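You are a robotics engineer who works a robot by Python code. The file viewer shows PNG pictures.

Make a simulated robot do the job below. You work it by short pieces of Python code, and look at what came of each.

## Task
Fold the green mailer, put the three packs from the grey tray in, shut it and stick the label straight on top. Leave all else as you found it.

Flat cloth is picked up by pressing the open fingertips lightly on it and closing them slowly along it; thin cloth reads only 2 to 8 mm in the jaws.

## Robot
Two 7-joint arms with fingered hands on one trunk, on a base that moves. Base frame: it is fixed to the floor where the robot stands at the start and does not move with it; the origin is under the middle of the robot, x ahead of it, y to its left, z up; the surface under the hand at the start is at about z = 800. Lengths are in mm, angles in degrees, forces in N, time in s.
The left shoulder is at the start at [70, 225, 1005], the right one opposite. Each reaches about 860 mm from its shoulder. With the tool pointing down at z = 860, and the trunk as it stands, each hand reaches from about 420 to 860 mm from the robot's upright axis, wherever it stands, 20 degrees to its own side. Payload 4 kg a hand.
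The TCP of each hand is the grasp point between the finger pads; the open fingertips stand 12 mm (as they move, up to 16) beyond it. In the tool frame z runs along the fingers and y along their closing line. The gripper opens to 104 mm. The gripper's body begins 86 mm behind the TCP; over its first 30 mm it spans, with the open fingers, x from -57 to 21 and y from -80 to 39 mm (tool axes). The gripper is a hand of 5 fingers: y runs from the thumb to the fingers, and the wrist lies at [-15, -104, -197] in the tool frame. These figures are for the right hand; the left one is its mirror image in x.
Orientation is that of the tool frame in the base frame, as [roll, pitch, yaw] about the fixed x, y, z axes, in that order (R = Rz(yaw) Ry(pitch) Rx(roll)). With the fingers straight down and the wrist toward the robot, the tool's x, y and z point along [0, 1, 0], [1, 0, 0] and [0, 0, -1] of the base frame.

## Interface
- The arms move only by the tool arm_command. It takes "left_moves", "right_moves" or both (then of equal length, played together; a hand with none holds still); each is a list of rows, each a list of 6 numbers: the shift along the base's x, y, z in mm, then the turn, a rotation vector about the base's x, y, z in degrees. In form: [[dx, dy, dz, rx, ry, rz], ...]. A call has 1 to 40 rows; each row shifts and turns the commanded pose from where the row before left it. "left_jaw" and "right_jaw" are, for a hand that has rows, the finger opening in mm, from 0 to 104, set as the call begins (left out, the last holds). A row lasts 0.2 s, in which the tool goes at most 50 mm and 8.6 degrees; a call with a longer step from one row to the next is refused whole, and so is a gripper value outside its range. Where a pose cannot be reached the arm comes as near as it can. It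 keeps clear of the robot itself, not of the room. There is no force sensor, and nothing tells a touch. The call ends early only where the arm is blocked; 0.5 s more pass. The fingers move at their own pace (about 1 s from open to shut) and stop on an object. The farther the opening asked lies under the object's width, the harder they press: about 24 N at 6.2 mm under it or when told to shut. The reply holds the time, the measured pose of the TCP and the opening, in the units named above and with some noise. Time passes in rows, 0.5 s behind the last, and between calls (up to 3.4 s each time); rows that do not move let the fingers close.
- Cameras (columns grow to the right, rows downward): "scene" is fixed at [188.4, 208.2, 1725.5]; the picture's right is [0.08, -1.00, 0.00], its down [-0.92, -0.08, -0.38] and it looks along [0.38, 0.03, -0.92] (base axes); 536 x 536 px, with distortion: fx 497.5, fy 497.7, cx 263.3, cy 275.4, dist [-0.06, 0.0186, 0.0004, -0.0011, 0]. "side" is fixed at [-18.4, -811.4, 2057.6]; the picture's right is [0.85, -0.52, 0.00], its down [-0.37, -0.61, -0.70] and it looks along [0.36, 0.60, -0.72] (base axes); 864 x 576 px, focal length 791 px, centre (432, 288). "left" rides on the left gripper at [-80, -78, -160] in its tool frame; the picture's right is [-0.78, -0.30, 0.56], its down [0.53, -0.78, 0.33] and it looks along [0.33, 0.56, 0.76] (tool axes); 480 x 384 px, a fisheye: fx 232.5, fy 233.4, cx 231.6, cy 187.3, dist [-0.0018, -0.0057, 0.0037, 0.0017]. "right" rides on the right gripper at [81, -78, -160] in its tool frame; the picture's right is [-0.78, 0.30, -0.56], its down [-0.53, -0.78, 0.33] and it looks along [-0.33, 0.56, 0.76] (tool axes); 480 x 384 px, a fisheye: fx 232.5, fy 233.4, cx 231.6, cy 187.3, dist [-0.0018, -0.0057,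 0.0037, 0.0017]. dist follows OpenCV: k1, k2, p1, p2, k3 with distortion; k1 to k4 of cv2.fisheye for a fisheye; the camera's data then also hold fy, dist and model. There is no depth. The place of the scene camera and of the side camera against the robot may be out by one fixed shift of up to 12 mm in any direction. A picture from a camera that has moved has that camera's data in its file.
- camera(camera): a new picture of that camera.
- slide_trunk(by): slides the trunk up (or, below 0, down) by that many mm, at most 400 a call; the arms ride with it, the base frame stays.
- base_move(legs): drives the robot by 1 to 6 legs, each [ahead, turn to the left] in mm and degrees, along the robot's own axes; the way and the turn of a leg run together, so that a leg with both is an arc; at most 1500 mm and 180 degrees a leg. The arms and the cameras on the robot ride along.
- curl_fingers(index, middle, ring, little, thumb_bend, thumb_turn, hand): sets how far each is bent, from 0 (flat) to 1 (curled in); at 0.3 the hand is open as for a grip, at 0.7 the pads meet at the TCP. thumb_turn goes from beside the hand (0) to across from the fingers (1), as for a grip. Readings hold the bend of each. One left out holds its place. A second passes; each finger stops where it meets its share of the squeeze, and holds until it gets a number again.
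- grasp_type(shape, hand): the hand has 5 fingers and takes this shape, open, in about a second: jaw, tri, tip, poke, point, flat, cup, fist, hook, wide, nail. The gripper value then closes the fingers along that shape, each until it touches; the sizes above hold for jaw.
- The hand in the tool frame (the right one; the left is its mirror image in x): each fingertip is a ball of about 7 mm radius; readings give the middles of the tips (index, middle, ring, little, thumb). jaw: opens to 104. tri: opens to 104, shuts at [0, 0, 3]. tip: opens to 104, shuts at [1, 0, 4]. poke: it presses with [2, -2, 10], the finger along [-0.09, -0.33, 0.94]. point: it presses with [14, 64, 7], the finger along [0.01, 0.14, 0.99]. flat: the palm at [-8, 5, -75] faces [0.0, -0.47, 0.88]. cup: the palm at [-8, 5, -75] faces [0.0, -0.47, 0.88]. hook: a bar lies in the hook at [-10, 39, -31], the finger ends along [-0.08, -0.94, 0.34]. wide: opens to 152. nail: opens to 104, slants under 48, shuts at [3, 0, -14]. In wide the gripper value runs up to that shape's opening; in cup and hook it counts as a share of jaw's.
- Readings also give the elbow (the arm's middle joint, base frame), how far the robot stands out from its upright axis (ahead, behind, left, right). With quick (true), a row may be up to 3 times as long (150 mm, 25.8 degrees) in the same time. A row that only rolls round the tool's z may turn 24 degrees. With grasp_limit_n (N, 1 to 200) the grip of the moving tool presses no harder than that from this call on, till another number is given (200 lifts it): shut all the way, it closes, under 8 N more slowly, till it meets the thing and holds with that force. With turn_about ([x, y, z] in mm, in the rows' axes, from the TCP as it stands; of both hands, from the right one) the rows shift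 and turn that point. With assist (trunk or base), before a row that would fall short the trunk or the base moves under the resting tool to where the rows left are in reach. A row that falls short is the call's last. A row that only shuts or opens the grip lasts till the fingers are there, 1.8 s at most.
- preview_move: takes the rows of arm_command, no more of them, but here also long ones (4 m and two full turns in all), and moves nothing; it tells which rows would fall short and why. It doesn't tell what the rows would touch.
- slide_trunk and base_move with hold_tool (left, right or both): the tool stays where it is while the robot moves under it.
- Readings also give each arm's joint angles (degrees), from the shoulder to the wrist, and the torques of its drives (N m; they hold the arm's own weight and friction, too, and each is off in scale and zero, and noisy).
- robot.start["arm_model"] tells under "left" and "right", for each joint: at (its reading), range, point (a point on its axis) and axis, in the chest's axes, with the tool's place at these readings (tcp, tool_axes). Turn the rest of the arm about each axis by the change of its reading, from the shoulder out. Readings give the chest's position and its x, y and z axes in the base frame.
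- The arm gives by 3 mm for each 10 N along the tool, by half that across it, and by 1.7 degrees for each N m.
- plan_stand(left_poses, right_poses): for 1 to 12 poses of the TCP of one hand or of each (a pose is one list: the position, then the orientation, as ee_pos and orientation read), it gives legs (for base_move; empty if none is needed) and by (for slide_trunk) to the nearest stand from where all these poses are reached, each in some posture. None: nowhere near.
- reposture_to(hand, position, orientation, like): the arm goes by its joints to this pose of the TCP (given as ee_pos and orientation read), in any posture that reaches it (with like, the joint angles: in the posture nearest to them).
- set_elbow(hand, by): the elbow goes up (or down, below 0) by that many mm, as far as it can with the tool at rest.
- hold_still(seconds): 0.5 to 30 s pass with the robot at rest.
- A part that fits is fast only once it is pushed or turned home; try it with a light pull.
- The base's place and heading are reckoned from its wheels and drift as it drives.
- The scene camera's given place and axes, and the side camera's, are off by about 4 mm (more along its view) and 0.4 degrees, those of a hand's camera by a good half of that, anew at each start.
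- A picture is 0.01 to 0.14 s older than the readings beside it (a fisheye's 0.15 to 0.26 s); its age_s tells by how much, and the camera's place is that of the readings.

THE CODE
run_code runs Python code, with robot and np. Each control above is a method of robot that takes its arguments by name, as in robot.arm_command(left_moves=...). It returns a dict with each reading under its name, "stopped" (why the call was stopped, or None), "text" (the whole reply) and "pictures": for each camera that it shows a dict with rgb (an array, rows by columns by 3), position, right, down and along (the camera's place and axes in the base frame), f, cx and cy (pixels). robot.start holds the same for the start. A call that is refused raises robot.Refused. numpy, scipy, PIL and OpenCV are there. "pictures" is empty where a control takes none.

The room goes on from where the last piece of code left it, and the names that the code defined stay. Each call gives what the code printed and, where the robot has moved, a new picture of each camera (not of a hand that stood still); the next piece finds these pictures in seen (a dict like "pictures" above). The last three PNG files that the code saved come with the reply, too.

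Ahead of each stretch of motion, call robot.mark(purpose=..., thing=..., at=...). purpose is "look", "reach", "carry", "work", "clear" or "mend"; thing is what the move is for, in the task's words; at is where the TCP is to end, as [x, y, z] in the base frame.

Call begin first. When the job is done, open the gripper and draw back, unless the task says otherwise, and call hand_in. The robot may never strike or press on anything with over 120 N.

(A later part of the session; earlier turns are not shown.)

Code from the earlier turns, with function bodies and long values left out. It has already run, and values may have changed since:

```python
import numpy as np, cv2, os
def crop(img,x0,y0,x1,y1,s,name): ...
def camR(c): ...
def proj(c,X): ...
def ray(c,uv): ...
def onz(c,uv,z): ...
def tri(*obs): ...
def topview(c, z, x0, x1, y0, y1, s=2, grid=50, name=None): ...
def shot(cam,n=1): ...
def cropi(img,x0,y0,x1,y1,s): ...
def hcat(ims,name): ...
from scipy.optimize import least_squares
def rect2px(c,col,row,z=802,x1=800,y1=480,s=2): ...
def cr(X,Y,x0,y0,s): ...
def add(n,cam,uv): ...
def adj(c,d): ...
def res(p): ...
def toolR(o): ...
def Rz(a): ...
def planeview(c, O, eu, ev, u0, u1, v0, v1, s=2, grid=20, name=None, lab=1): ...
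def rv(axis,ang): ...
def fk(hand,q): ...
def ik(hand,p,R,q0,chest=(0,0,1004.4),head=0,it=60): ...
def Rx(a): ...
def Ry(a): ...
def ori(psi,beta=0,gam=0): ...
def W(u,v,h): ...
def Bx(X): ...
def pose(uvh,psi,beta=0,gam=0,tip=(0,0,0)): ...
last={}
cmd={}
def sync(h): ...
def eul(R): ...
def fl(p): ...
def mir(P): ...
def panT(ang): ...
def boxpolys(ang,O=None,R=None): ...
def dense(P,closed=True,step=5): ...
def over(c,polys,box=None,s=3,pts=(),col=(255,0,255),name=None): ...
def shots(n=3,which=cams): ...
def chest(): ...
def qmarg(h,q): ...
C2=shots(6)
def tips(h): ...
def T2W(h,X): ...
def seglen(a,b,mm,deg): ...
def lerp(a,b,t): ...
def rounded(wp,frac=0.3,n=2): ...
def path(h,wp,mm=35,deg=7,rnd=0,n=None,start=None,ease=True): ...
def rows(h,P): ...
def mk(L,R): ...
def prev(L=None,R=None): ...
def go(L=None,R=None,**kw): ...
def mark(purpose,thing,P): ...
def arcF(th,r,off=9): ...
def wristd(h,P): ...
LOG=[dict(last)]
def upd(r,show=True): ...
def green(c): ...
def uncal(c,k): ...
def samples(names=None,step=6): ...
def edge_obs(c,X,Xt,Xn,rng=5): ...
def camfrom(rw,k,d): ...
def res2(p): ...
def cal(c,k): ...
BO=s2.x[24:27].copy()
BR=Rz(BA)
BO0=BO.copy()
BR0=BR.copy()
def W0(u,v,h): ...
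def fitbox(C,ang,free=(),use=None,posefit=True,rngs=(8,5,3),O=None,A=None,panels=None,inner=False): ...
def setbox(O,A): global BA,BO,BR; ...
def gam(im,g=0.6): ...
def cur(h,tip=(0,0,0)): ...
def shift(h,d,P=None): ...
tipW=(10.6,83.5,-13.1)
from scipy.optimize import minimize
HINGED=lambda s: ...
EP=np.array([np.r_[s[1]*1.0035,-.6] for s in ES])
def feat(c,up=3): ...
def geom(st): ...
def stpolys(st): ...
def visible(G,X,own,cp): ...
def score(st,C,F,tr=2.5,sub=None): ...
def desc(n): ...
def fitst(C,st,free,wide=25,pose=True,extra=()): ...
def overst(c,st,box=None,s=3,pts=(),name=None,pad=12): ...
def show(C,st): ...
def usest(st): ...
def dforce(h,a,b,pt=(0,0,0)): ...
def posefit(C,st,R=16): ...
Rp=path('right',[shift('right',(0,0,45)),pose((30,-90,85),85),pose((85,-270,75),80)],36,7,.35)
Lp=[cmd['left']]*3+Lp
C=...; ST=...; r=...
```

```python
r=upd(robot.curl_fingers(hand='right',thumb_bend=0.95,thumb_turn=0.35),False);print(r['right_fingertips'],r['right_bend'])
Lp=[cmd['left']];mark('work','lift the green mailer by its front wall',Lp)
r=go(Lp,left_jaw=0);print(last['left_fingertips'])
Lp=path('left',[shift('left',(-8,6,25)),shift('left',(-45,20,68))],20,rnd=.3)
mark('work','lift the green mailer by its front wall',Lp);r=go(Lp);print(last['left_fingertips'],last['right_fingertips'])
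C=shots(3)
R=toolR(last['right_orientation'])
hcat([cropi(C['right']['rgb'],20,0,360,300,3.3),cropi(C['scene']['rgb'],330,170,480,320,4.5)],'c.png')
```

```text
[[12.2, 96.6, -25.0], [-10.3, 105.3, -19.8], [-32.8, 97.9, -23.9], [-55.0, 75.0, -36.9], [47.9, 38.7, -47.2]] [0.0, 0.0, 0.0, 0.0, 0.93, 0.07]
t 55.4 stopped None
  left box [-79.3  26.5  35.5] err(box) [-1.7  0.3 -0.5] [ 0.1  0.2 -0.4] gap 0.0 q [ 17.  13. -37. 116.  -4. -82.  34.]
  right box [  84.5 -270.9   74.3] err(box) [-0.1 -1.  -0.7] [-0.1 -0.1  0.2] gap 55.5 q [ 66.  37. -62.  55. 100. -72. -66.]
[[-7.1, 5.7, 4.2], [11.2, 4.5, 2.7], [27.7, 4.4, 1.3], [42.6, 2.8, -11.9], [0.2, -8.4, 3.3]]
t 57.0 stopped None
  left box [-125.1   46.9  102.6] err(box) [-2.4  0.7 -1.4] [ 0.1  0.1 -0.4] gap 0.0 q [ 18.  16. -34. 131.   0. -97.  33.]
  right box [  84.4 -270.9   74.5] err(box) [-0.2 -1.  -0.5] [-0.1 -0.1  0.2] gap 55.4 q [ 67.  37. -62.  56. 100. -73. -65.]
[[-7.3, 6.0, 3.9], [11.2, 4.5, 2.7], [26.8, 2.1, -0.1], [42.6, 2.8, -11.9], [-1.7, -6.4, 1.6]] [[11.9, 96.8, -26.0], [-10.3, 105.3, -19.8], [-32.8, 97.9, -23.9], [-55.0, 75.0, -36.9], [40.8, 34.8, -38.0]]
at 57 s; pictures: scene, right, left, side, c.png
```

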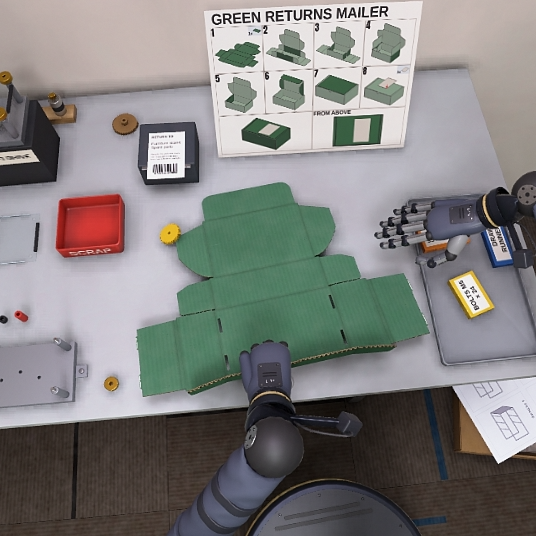

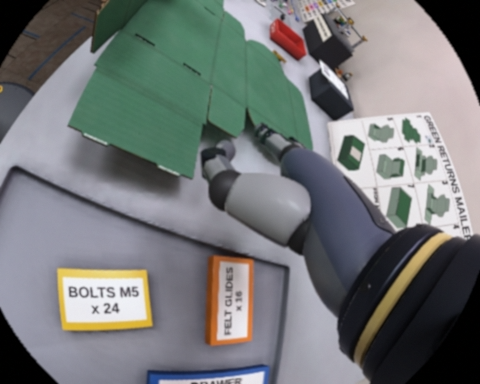

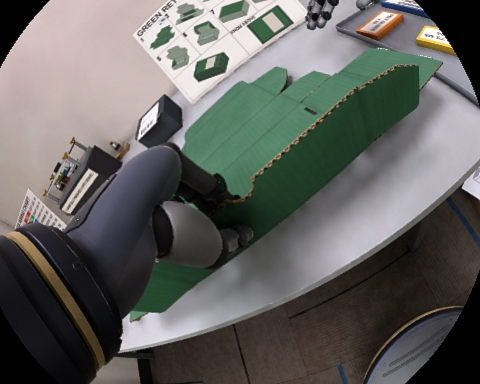

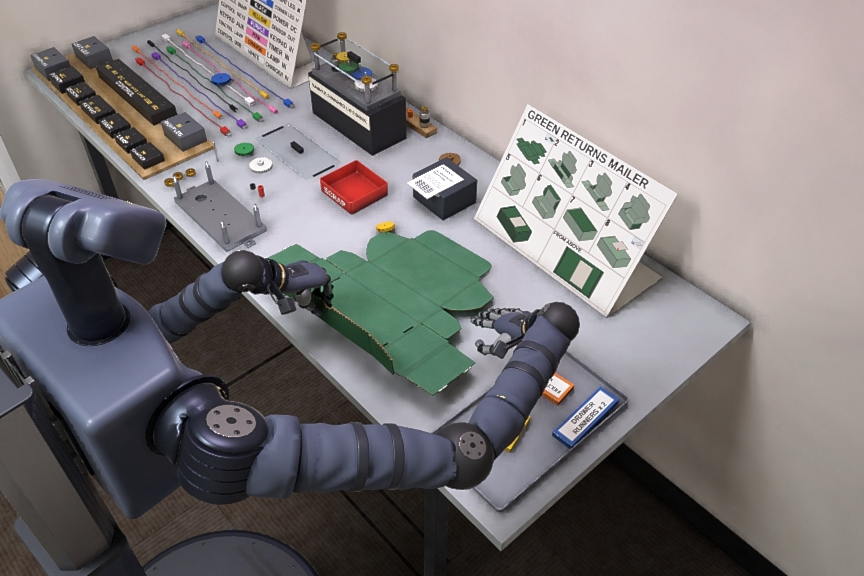

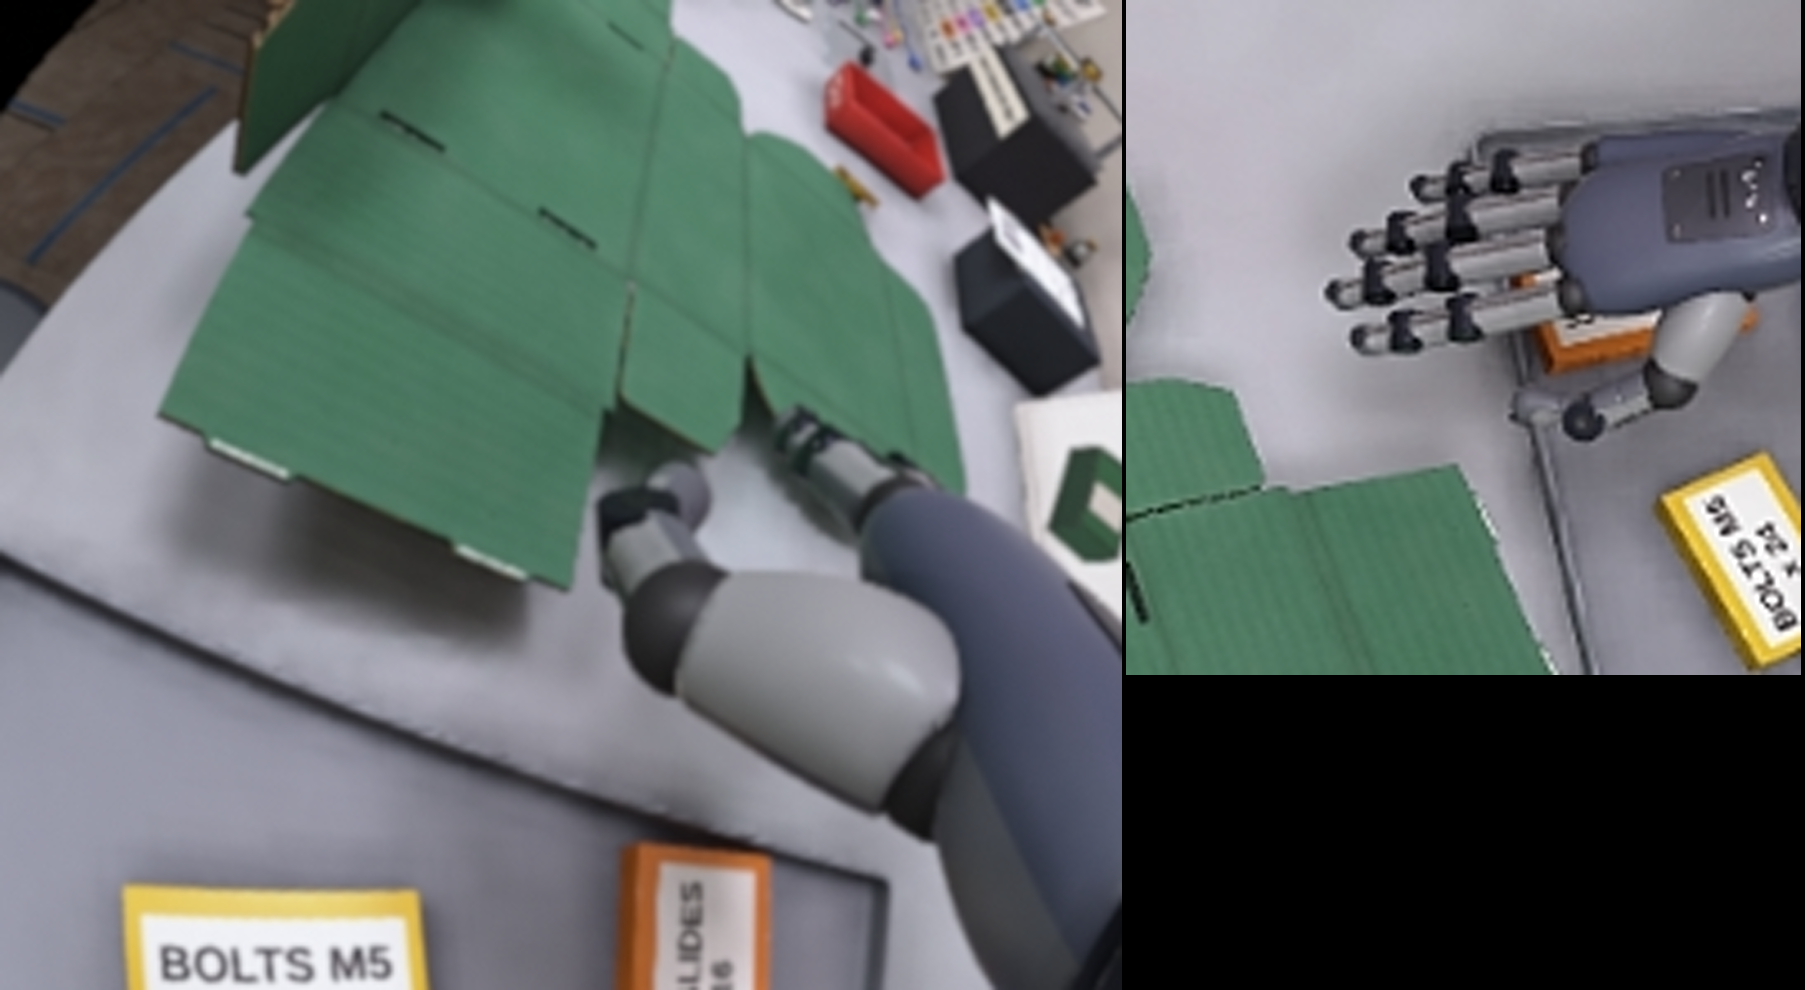

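```python
st={**ST,'x':ST['x']-52,'y':ST['y']+16,'z':ST['z']+52,'A':16,'pitch':-11,'roll':0,'back':4,'lid':4,'tuck':1,'front':85}
F={k:feat(c) for k,c in C.items()}
def refine(C,st,keys,trs=(8,4,2.5),F=None,it=2):
    F=F or {k:feat(c) for k,c in C.items()};st=dict(st)
    for tr in trs:
        x0=np.array([st.get(k,0) for k in keys],float);sc=np.array([1 if k in('x','y','z') else (.3 if k in('A','pitch','roll') else 1) for k in keys])
        f=lambda x:score({**st,**dict(zip(keys,x0+x*sc))},C,F,tr)
        s=minimize(f,np.zeros(len(keys)),method='Powell',options=dict(xtol=.3,ftol=1e-3,maxiter=it,direc=np.eye(len(keys))*tr*.5),bounds=[(-4*tr,4*tr)]*len(keys))
        if s.fun<f(np.zeros(len(keys))): st.update(zip(keys,x0+s.x*sc))
    print({k:round(float(v),1) for k,v in st.items()},round(s.fun));return st
# start from hand-picked corners, then refine on the edges
def P3(st,n,u,v): G=geom(st);return G[n][0]@np.array([u*1.0035,v*1.0035,0.])+G[n][1]
def fitpts(C,st,picks,keys,w=.02):
    x0=np.array([st.get(k,0) for k in keys],float)
    def f(x):
        s={**st,**dict(zip(keys,x))};return np.r_[np.concatenate([proj(C[k],P3(s,n,u,v))[0]-np.array(uv) for k,n,u,v,uv in picks]),(x-x0)*w]
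    s=least_squares(f,x0,loss='soft_l1');st={**st,**dict(zip(keys,s.x))};print('rms',np.sqrt(np.mean(s.fun**2)).round(2),{k:round(float(v),1) for k,v in st.items()});return st
pk=[('scene','inL',65,258,(136,329)),('scene','inL',-65,258,(142,396)),('scene','inR',65,-258,(410,273)),('scene','inR',-65,-258,(429,333)),('scene','dustR',252,-162,(331,207)),('scene','ebL',123,176,(177,297)),
('side','inR',-65,-258,(433,395)),('side','inR',65,-258,(474,363)),('side','dustR',252,-162,(494,297)),('right','inR',-65,-258,(68,125)),('right','inR',65,-258,(192.5,178)),('right','ebR',123,-176,(236,137))]
st=fitpts(C,st,pk,['x','y','z','A','pitch','roll','back','lid','outL','outR'],.15)
st=refine(C,st,['x','y','z','A','pitch','roll','back','lid','tuck','outL','outR','front','dustL','dustR'],(3,2),F)
show(C,st)
hcat([cropi(C['scene']['rgb'],150,210,210,270,8),cropi(C['side']['rgb'],360,205,420,265,8)],'c.png')
G=geom(st)
for n,u,v in [('back',71,-109),('back',142,-109),('ebR',123,-176),('dustR',203,-162),('dustL',252,162),('dustL',203,162),('tuck',346,0),('base',-71,0),('inR',65,-258)]: print(n,u,v,Bx(P3(st,n,u,v)))
```

```text
rms 1.59 {'x': 434.2, 'y': 194.2, 'z': 852.2, 'A': 18.0, 'front': 85.0, 'efL': -8.5, 'efR': -7.5, 'pitch': -10.3, 'roll': -1.3, 'back': -1.4, 'lid': 4.3, 'tuck': 1.0, 'outL': 4.8, 'outR': -2.4}
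{'x': 435.1, 'y': 196.0, 'z': 854.3, 'A': 17.6, 'front': 74.0, 'efL': -8.5, 'efR': -7.5, 'pitch': -10.1, 'roll': -0.0, 'back': -1.2, 'lid': 3.7, 'tuck': -0.4, 'outL': -1.0, 'outR': -0.1, 'dustL': 0.5, 'dustR': 1.3} -404
back 71 -109 [ 40.36 -68.59  39.37]
back 142 -109 [109.5  -58.64  25.37]
ebR 123 -176 [ 100.58 -127.85   29.14]
dustR 203 -162 [ 177.33 -102.59   18.73]
dustL 252 162 [179.11 226.13  11.17]
dustL 203 162 [130.87 219.18  17.69]
tuck 346 0 [294.7   78.52  -2.22]
base -71 0 [-114.09   19.69   64.33]
inR 65 -258 [  55.77 -217.44   40.34]
at 57 s; pictures: a.png, b.png, c.png
```

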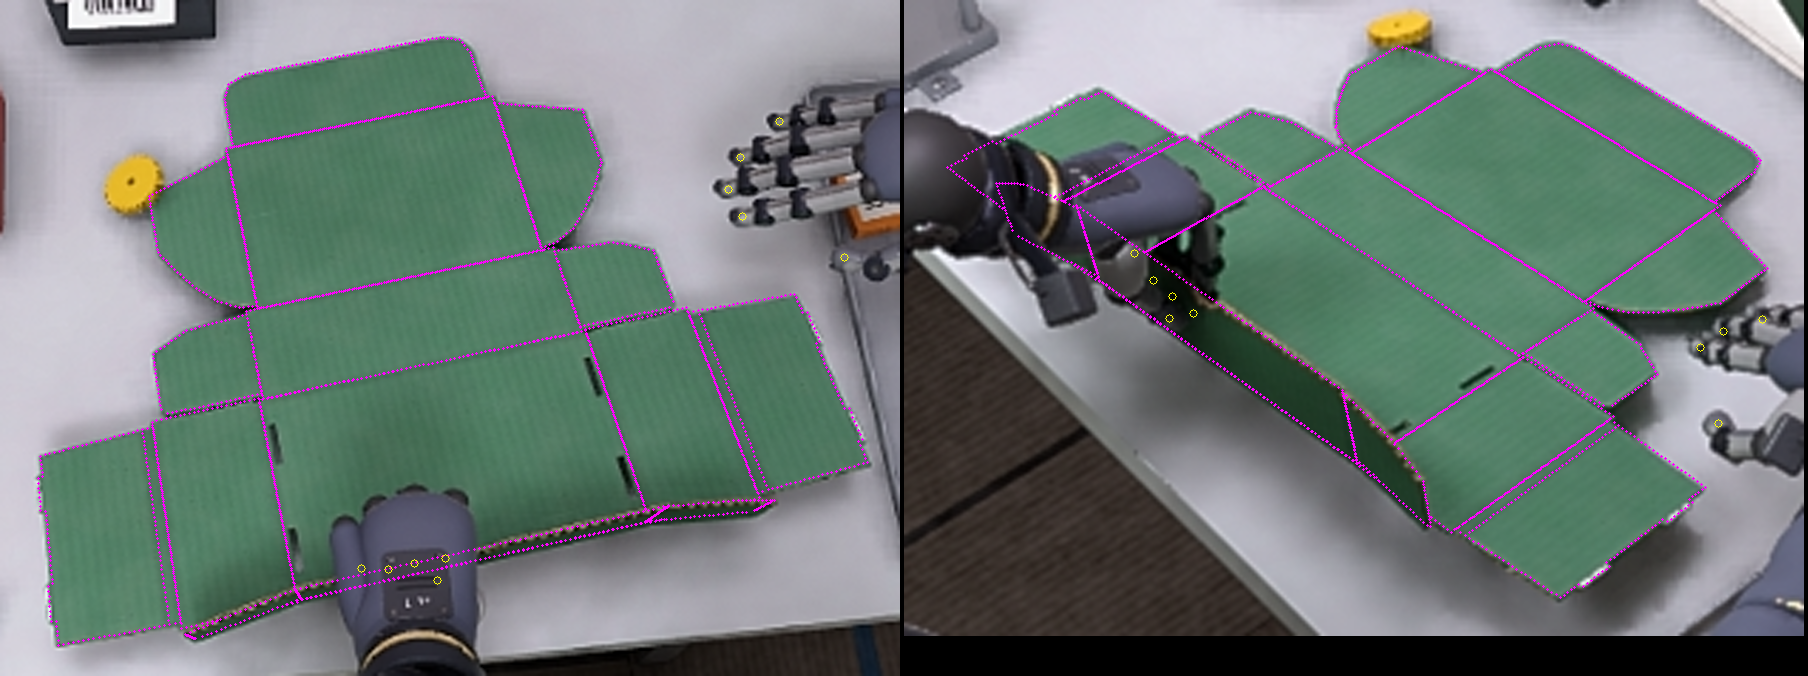

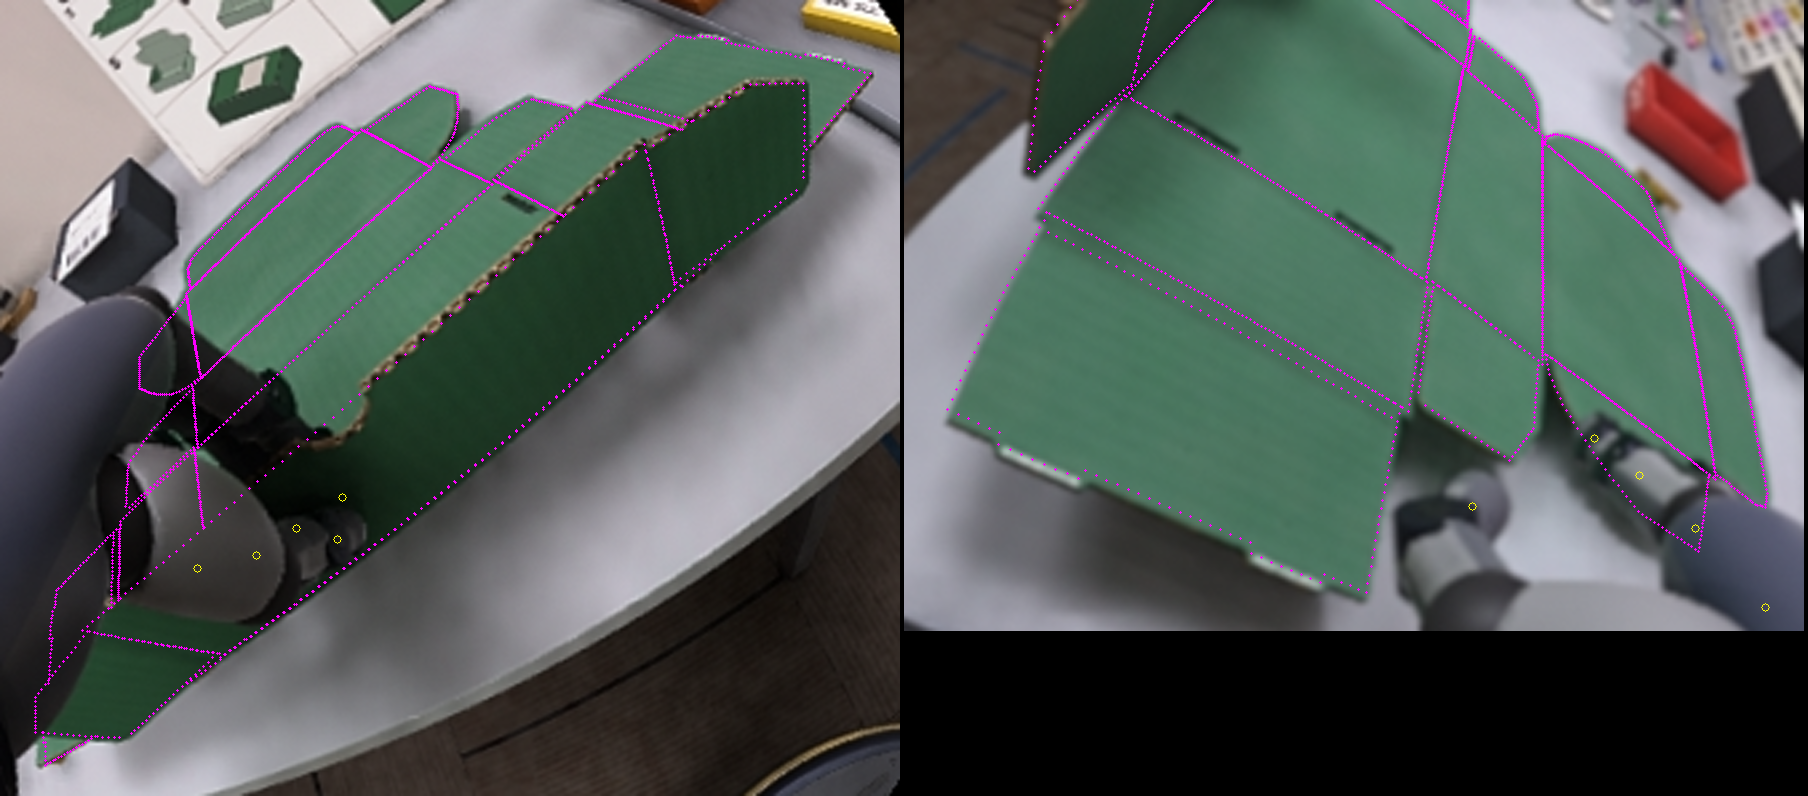

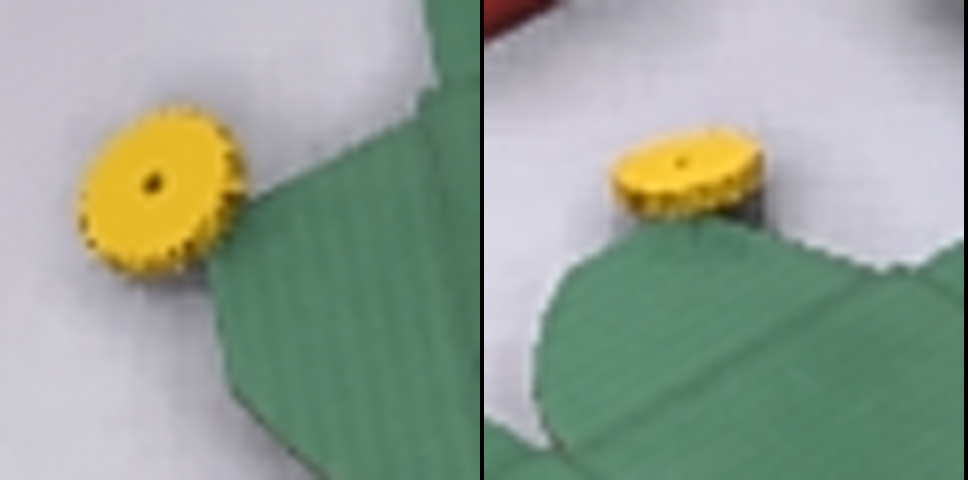

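```python
def turn(h,axis,deg,about=(0,0,0),P=None):
    P=P or cmd[h];Q=rv(BR@np.array(axis,float),deg);c=P[0]+P[1]@np.array(about,float);return (c+Q@(P[0]-c),Q@P[1])
a=turn('left',(0,0,1),-5);b=shift('left',(0,0,18),turn('left',(0,0,1),-8.5))
Lp=path('left',[a,b],10,2.5,.3);mark('mend','green mailer, away from the yellow gear',Lp);r=go(Lp)
robot.mark(purpose='reach',thing='back wall of the green mailer',at=fl(cmd['right'][0]))
r=upd(robot.curl_fingers(hand='right',thumb_bend=0.0,thumb_turn=1.0),False);print(r['right_fingertips'],r['right_bend'])
C=shots(3)
st={**st,'x':st['x']+3,'y':st['y']-10,'z':st['z']+15,'A':9.5,'pitch':-12.5,'front':72}
st=refine(C,st,['x','y','z','A','pitch','roll','back','lid','front'],(8,4,2))
show(C,st)
hcat([cropi(C['scene']['rgb'],150,210,210,270,8),cropi(C['side']['rgb'],360,205,420,265,8),cropi(C2['scene']['rgb'],150,210,210,270,8),cropi(C2['side']['rgb'],360,205,420,265,8)],'c.png')
```

```text
t 58.4 stopped None
  left box [-123.9   45.5  122.3] err(box) [-1.3 -0.7  0.3] [-0.2 -0.3 -0.2] gap 0.0 q [ 21.  18. -31. 132.  10. -96.  27.]
  right box [  84.5 -270.9   74.3] err(box) [-0.1 -1.  -0.7] [-0.1 -0.1  0.2] gap 55.4 q [ 67.  37. -62.  56. 100. -72. -65.]
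[[11.9, 96.8, -26.0], [-10.3, 105.3, -19.8], [-32.8, 97.9, -23.9], [-55.0, 75.0, -36.9], [73.9, -55.2, -23.0]] [0.0, 0.0, 0.0, 0.0, 0.35, 0.41]
{'x': 431.4, 'y': 185.5, 'z': 871.2, 'A': 10.6, 'front': 73.4, 'efL': -8.5, 'efR': -7.5, 'pitch': -12.6, 'roll': 0.1, 'back': -1.9, 'lid': 4.0, 'tuck': -0.4, 'outL': -1.0, 'outR': -0.1, 'dustL': 0.5, 'dustR': 1.3} -456
at 60 s; pictures: scene, right, left, side, a.png, b.png, c.png
```

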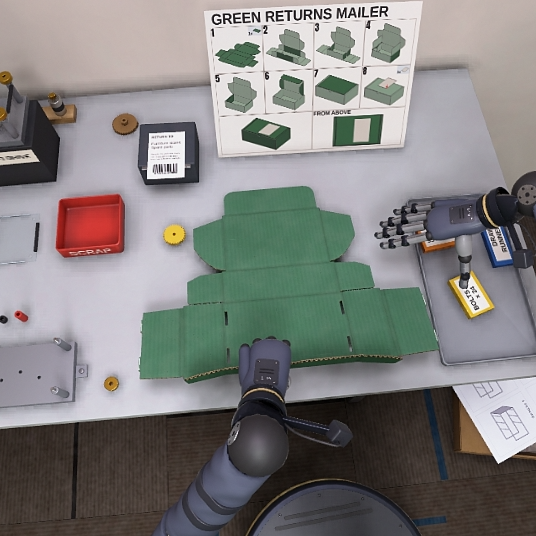

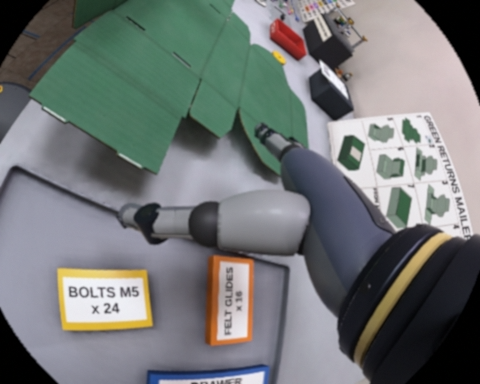

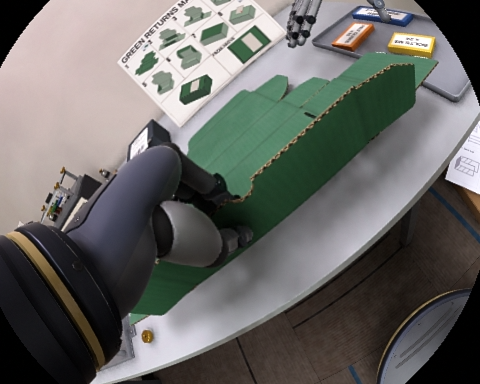

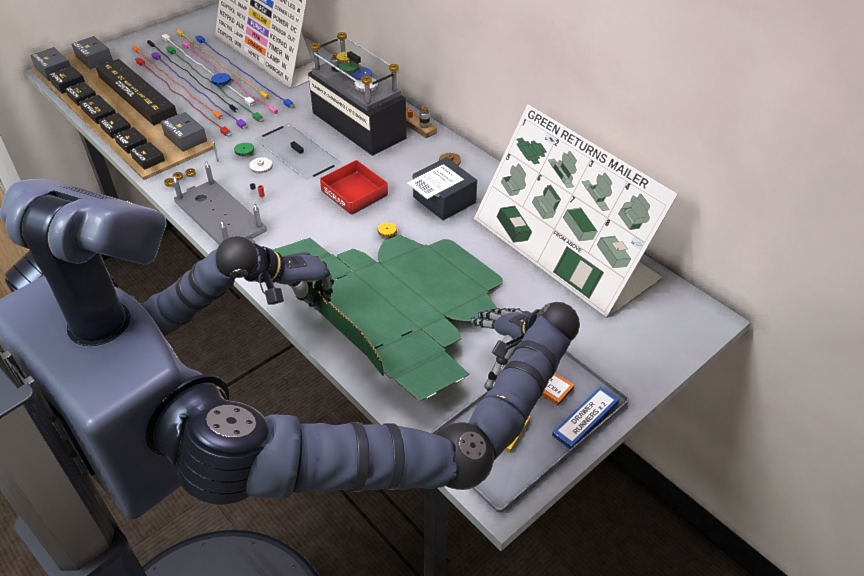

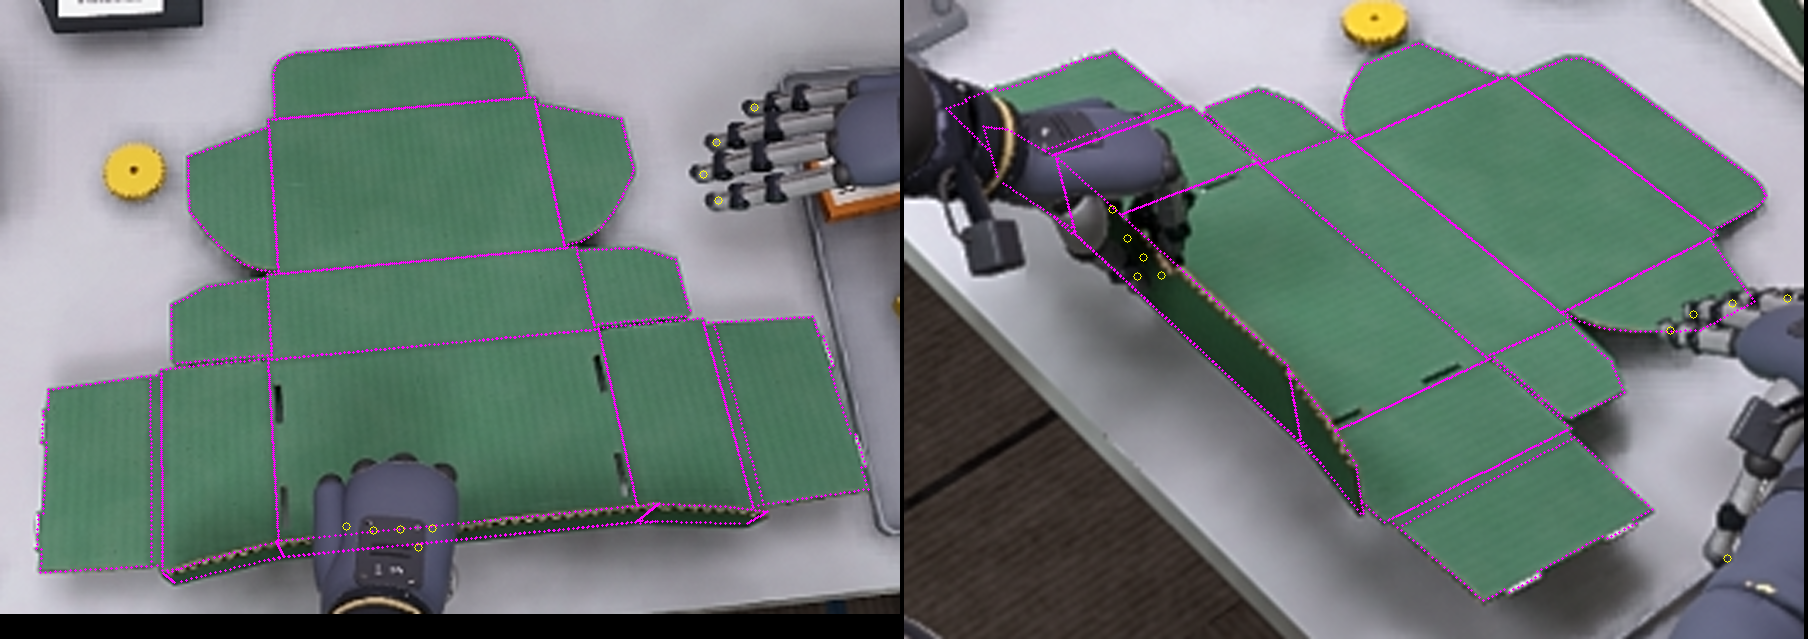

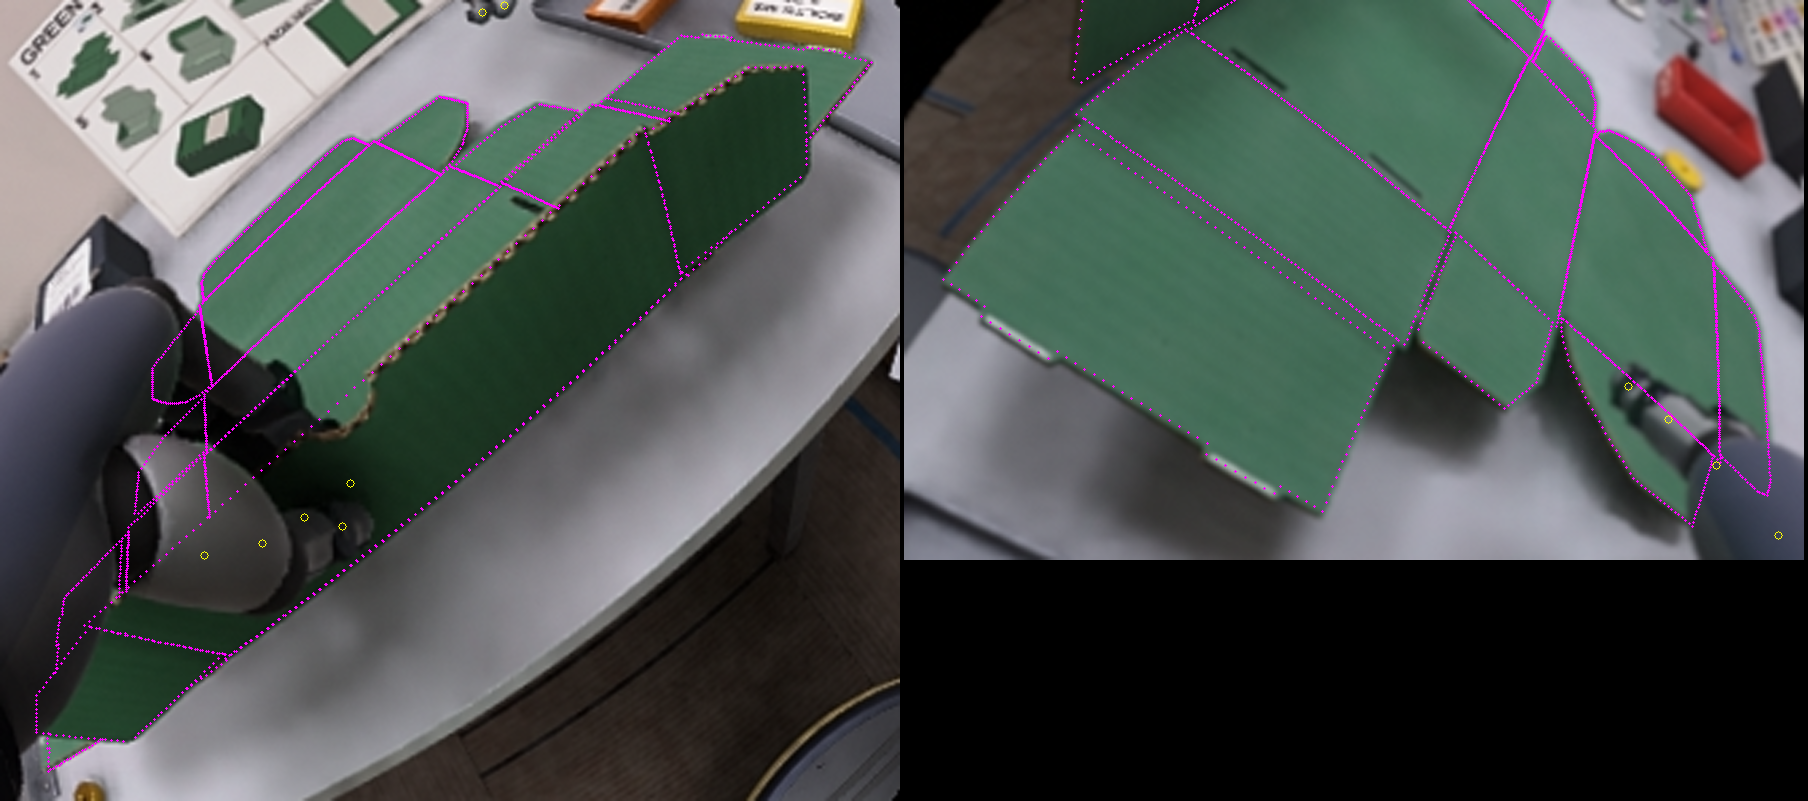

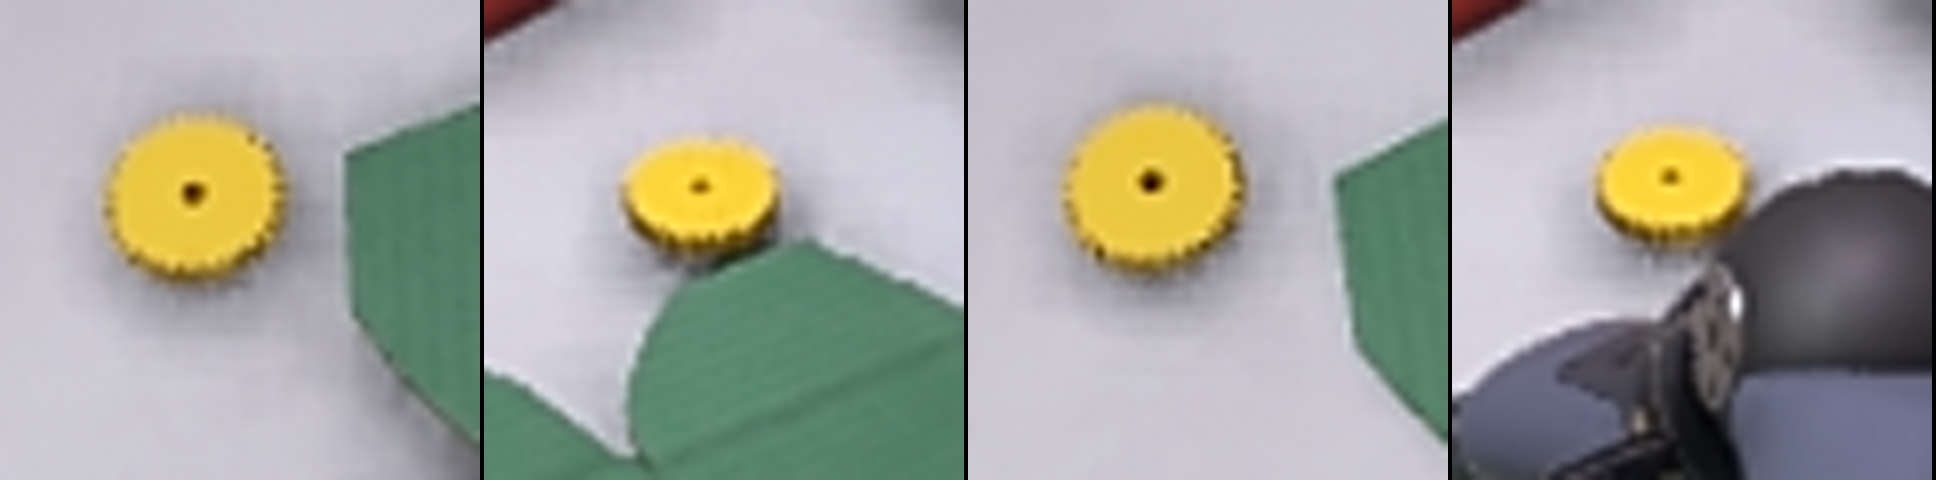

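```python
r=upd(robot.hold_still(seconds=0.5),False);print(r['right_fingertips'],r['right_bend'],r['right_shape'])
fr=P3(st,'base',-71,0);print(fr)
A=st['A'];O=np.r_[fr[:2],BO0[2]]+Rz(A)@np.array([71,0,0]);setbox(O,A);print(O,(O-BO0)@BR0)
for n,u,v in [('back',71,-109),('back',142,-109),('ebR',123,-176),('ebR',136,-151),('dustR',168,-140),('dustR',203,-162),('tuck',346,0),('base',-71,0),('inR',65,-258)]: print(n,u,v,Bx(P3(st,n,u,v)))
print(cur('left'),cur('right'))
planeview(C['scene'],BO+[0,0,15],BR[:,0],BR[:,1],-150,300,-520,-100,2.2,20,'a.png')
```

```text
[[11.9, 96.8, -26.0], [-10.3, 105.3, -19.8], [-32.8, 97.9, -23.9], [-55.0, 75.0, -36.9], [60.2, -75.1, -21.6]] [0.0, 0.0, 0.0, 0.01, 0.07, 0.58] fingers
[363.01 172.67 886.72]
[432.79 185.77 802.42] [-6.39 23.21  0.  ]
back 71 -109 [  68.02 -109.38   53.  ]
back 142 -109 [ 137.   -109.38   35.2 ]
ebR 123 -176 [ 118.51 -176.61   39.83]
ebR 136 -151 [ 131.16 -151.52   36.62]
dustR 168 -140 [ 162.82 -140.48   31.34]
dustR 203 -162 [ 197.45 -162.55   25.43]
tuck 346 0 [338.28  -0.01  -2.21]
base -71 0 [-71.   -0.   84.3]
inR 65 -258 [  62.05 -258.9    53.89]
[-73.41  27.74 122.  ] [ 127.01 -292.76   75.  ]
at 60 s; pictures: scene, right, side, a.png
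```

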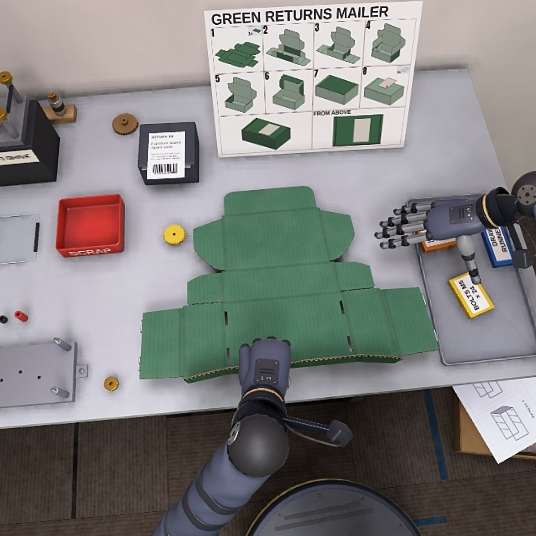

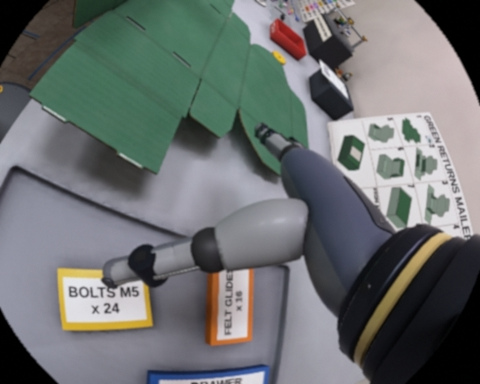

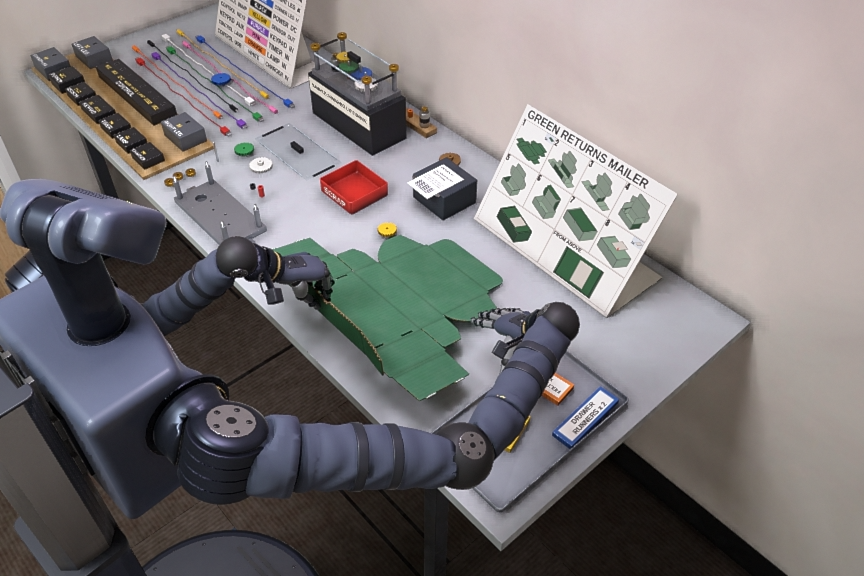

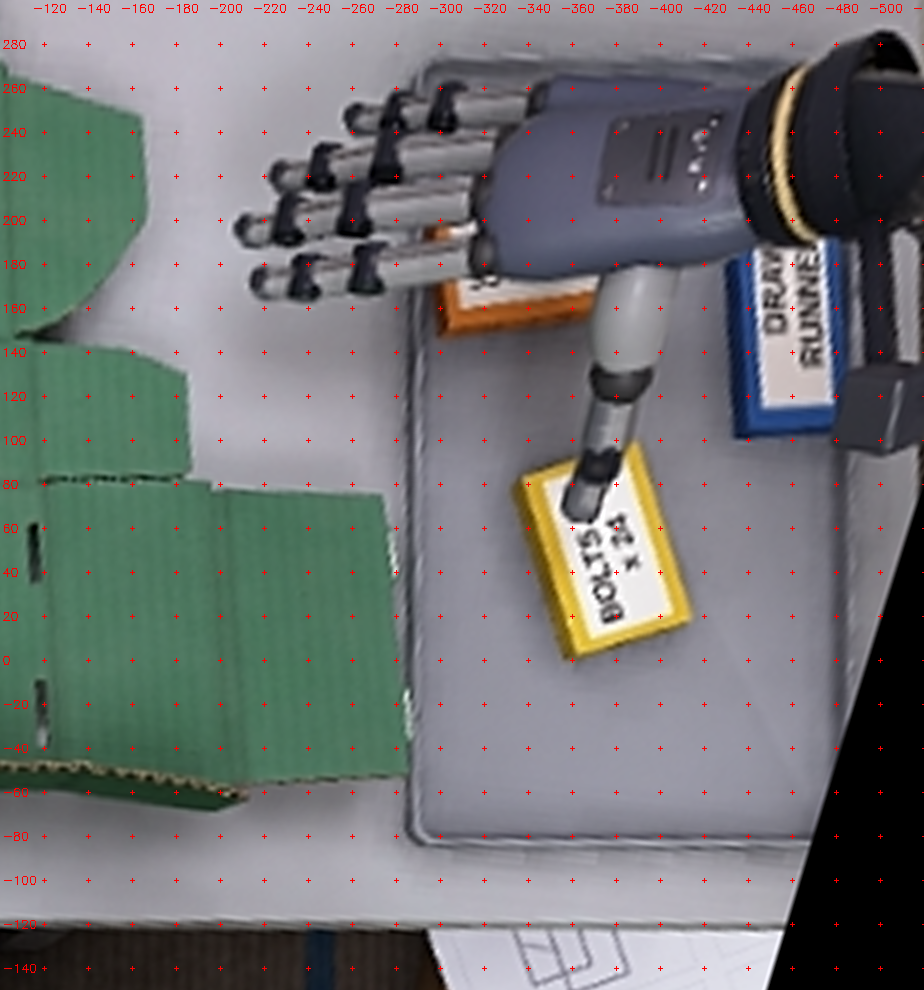

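```python
tipI=(11.9,96.8,-26.0)
FLAT=np.array([[11.9,96.8,-26],[-10.3,105.3,-19.8],[-32.8,97.9,-23.9],[-55,75,-36.9],[10,-83,-15]])
def tb(P,T): return np.round([Bx(P[0]+P[1]@np.array(t,float)) for t in T])
r=upd(robot.curl_fingers(hand='right',little=0.35),False);print(r['right_fingertips'],r['right_bend'])
FLAT[3]=r['right_fingertips'][3]
wp=[pose((140,-186,62),77,-7,3,tipI),pose((140,-182,29),76,-8,5,tipI),pose((140,-160,21),76,-8,5,tipI),pose((140,-130,20),76,-8,5,tipI)]
for P in wp: print(tb(P,FLAT).tolist())
Rp=path('right',wp,16,5,.3)
def arcB(th,r,off=9.4): t=np.radians(th);return (71+r*np.cos(t)+off*np.sin(t),r*np.sin(t)-off*np.cos(t))
wb=[pose((arcB(th,r)[0],v,arcB(th,r)[1]),psi,b,g,tipI) for th,r,v,psi,b,g in [(28,64,-105,77,-7,5),(42,62,-96,79,-5,6),(58,60,-90,82,-3,8),(75,59,-88,86,0,10),(92,59,-86,91,0,12),(110,58,-84,96,0,15),(126,58,-82,100,0,18),(142,58,-80,102,0,20)]]
print(wristd('right',wp+wb))
r=prev(None,Rp+path('right',wb,14,start=Rp[-1]))
```

```text
[[11.9, 96.8, -26.0], [-10.3, 105.3, -19.8], [-32.8, 97.9, -23.9], [-49.4, 59.6, -20.3], [2.0, -78.3, -8.5]] [0.0, 0.0, 0.0, 0.26, 0.06, 0.99]
[[140.0, -186.0, 62.0], [163.0, -184.0, 54.0], [184.0, -195.0, 57.0], [191.0, -237.0, 58.0], [101.0, -361.0, 73.0]]
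[[140.0, -182.0, 29.0], [163.0, -180.0, 20.0], [183.0, -192.0, 23.0], [189.0, -234.0, 23.0], [97.0, -356.0, 43.0]]
[[140.0, -160.0, 21.0], [163.0, -158.0, 12.0], [183.0, -170.0, 15.0], [189.0, -212.0, 15.0], [97.0, -334.0, 35.0]]
[[140.0, -130.0, 20.0], [163.0, -128.0, 11.0], [183.0, -140.0, 14.0], [189.0, -182.0, 14.0], [97.0, -304.0, 34.0]]
[597. 607. 608. 608. 604. 602. 603. 607. 613. 621. 630. 632.]
PREVIEW: every row is in reach
right fingertips at the last pose, as now bent (base frame): [[478.0, 113.0, 846.0], [492.0, 129.0, 831.0], [516.0, 130.0, 829.0], [544.0, 100.0, 820.0], [549.0, -48.0, 825.0]]
at 61 s; pictures: scene, side
```

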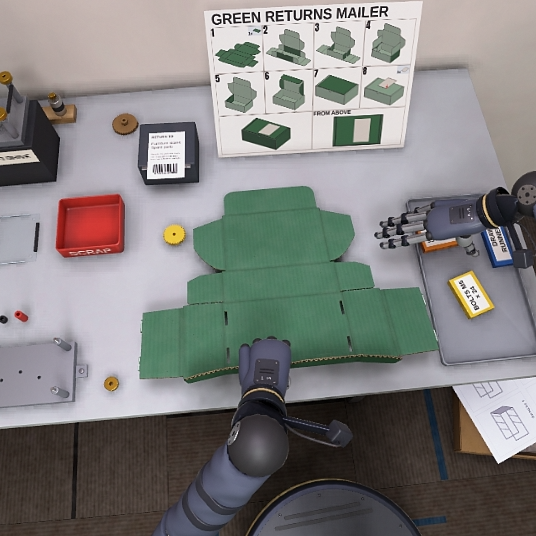

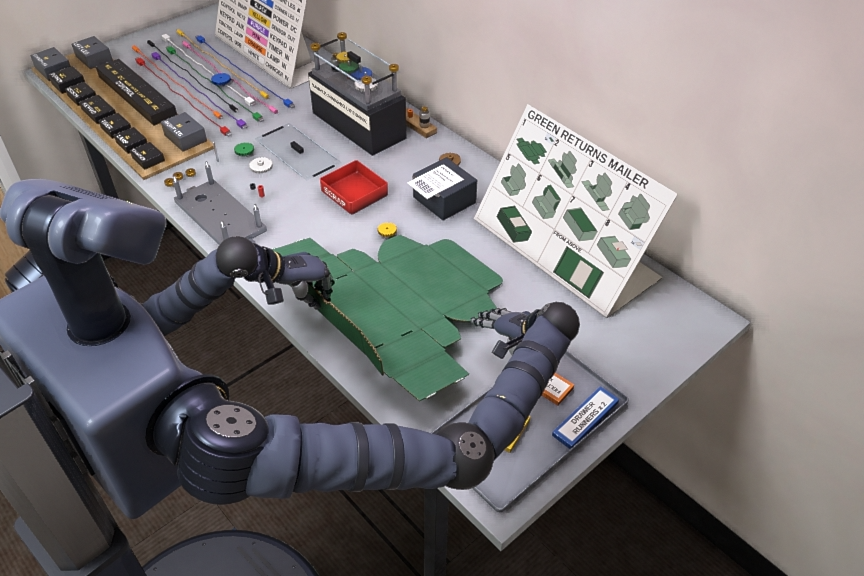

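```python
FLAT[4]=last['right_fingertips'][4]
wp=[pose((140,-184,62),78,-9,3,tipI),pose((140,-178,29),78,-11,5,tipI),pose((140,-158,21),77,-11,5,tipI),pose((140,-126,20),77,-9,5,tipI)]
for P in wp: print(tb(P,FLAT).tolist())
Rp=path('right',wp,16,5,.3)
mark('reach','back wall of the green mailer',Rp);r=go(None,Rp)
C=shots(2)
st=refine(C,st,['x','y','z','A','pitch','roll','back','lid','dustR'],(4,2));show(C,st)
```

```text
[[140.0, -184.0, 62.0], [163.0, -181.0, 53.0], [184.0, -193.0, 57.0], [192.0, -234.0, 59.0], [112.0, -358.0, 72.0]]
[[140.0, -178.0, 29.0], [163.0, -176.0, 19.0], [183.0, -187.0, 23.0], [191.0, -228.0, 25.0], [112.0, -351.0, 44.0]]
[[140.0, -158.0, 21.0], [163.0, -156.0, 11.0], [183.0, -168.0, 15.0], [190.0, -209.0, 17.0], [109.0, -331.0, 36.0]]
[[140.0, -126.0, 20.0], [163.0, -124.0, 11.0], [183.0, -136.0, 14.0], [190.0, -177.0, 15.0], [109.0, -299.0, 29.0]]
t 63.5 stopped None
  left box [-76.3  28.9 120.9] err(box) [-2.9  1.2 -1.1] [-0.2 -0.2 -0.1] gap 0.0 q [ 21.  18. -31. 132.  10. -96.  27.]
  right box [ 127.6 -225.2    7.7] err(box) [ 0.8  0.2 -0.9] [-0.3  0.1 -0.5] gap 161.8 q [ 68.  22. -69.  41.  94. -71. -59.]
{'x': 429.1, 'y': 193.8, 'z': 872.5, 'A': 13.1, 'front': 73.4, 'efL': -8.5, 'efR': -7.5, 'pitch': -12.8, 'roll': 1.5, 'back': -1.5, 'lid': 3.9, 'tuck': -0.4, 'outL': -1.0, 'outR': -0.1, 'dustL': 0.5, 'dustR': 0.1} -275
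at 64 s; pictures: scene, right, side, a.png, b.png
```

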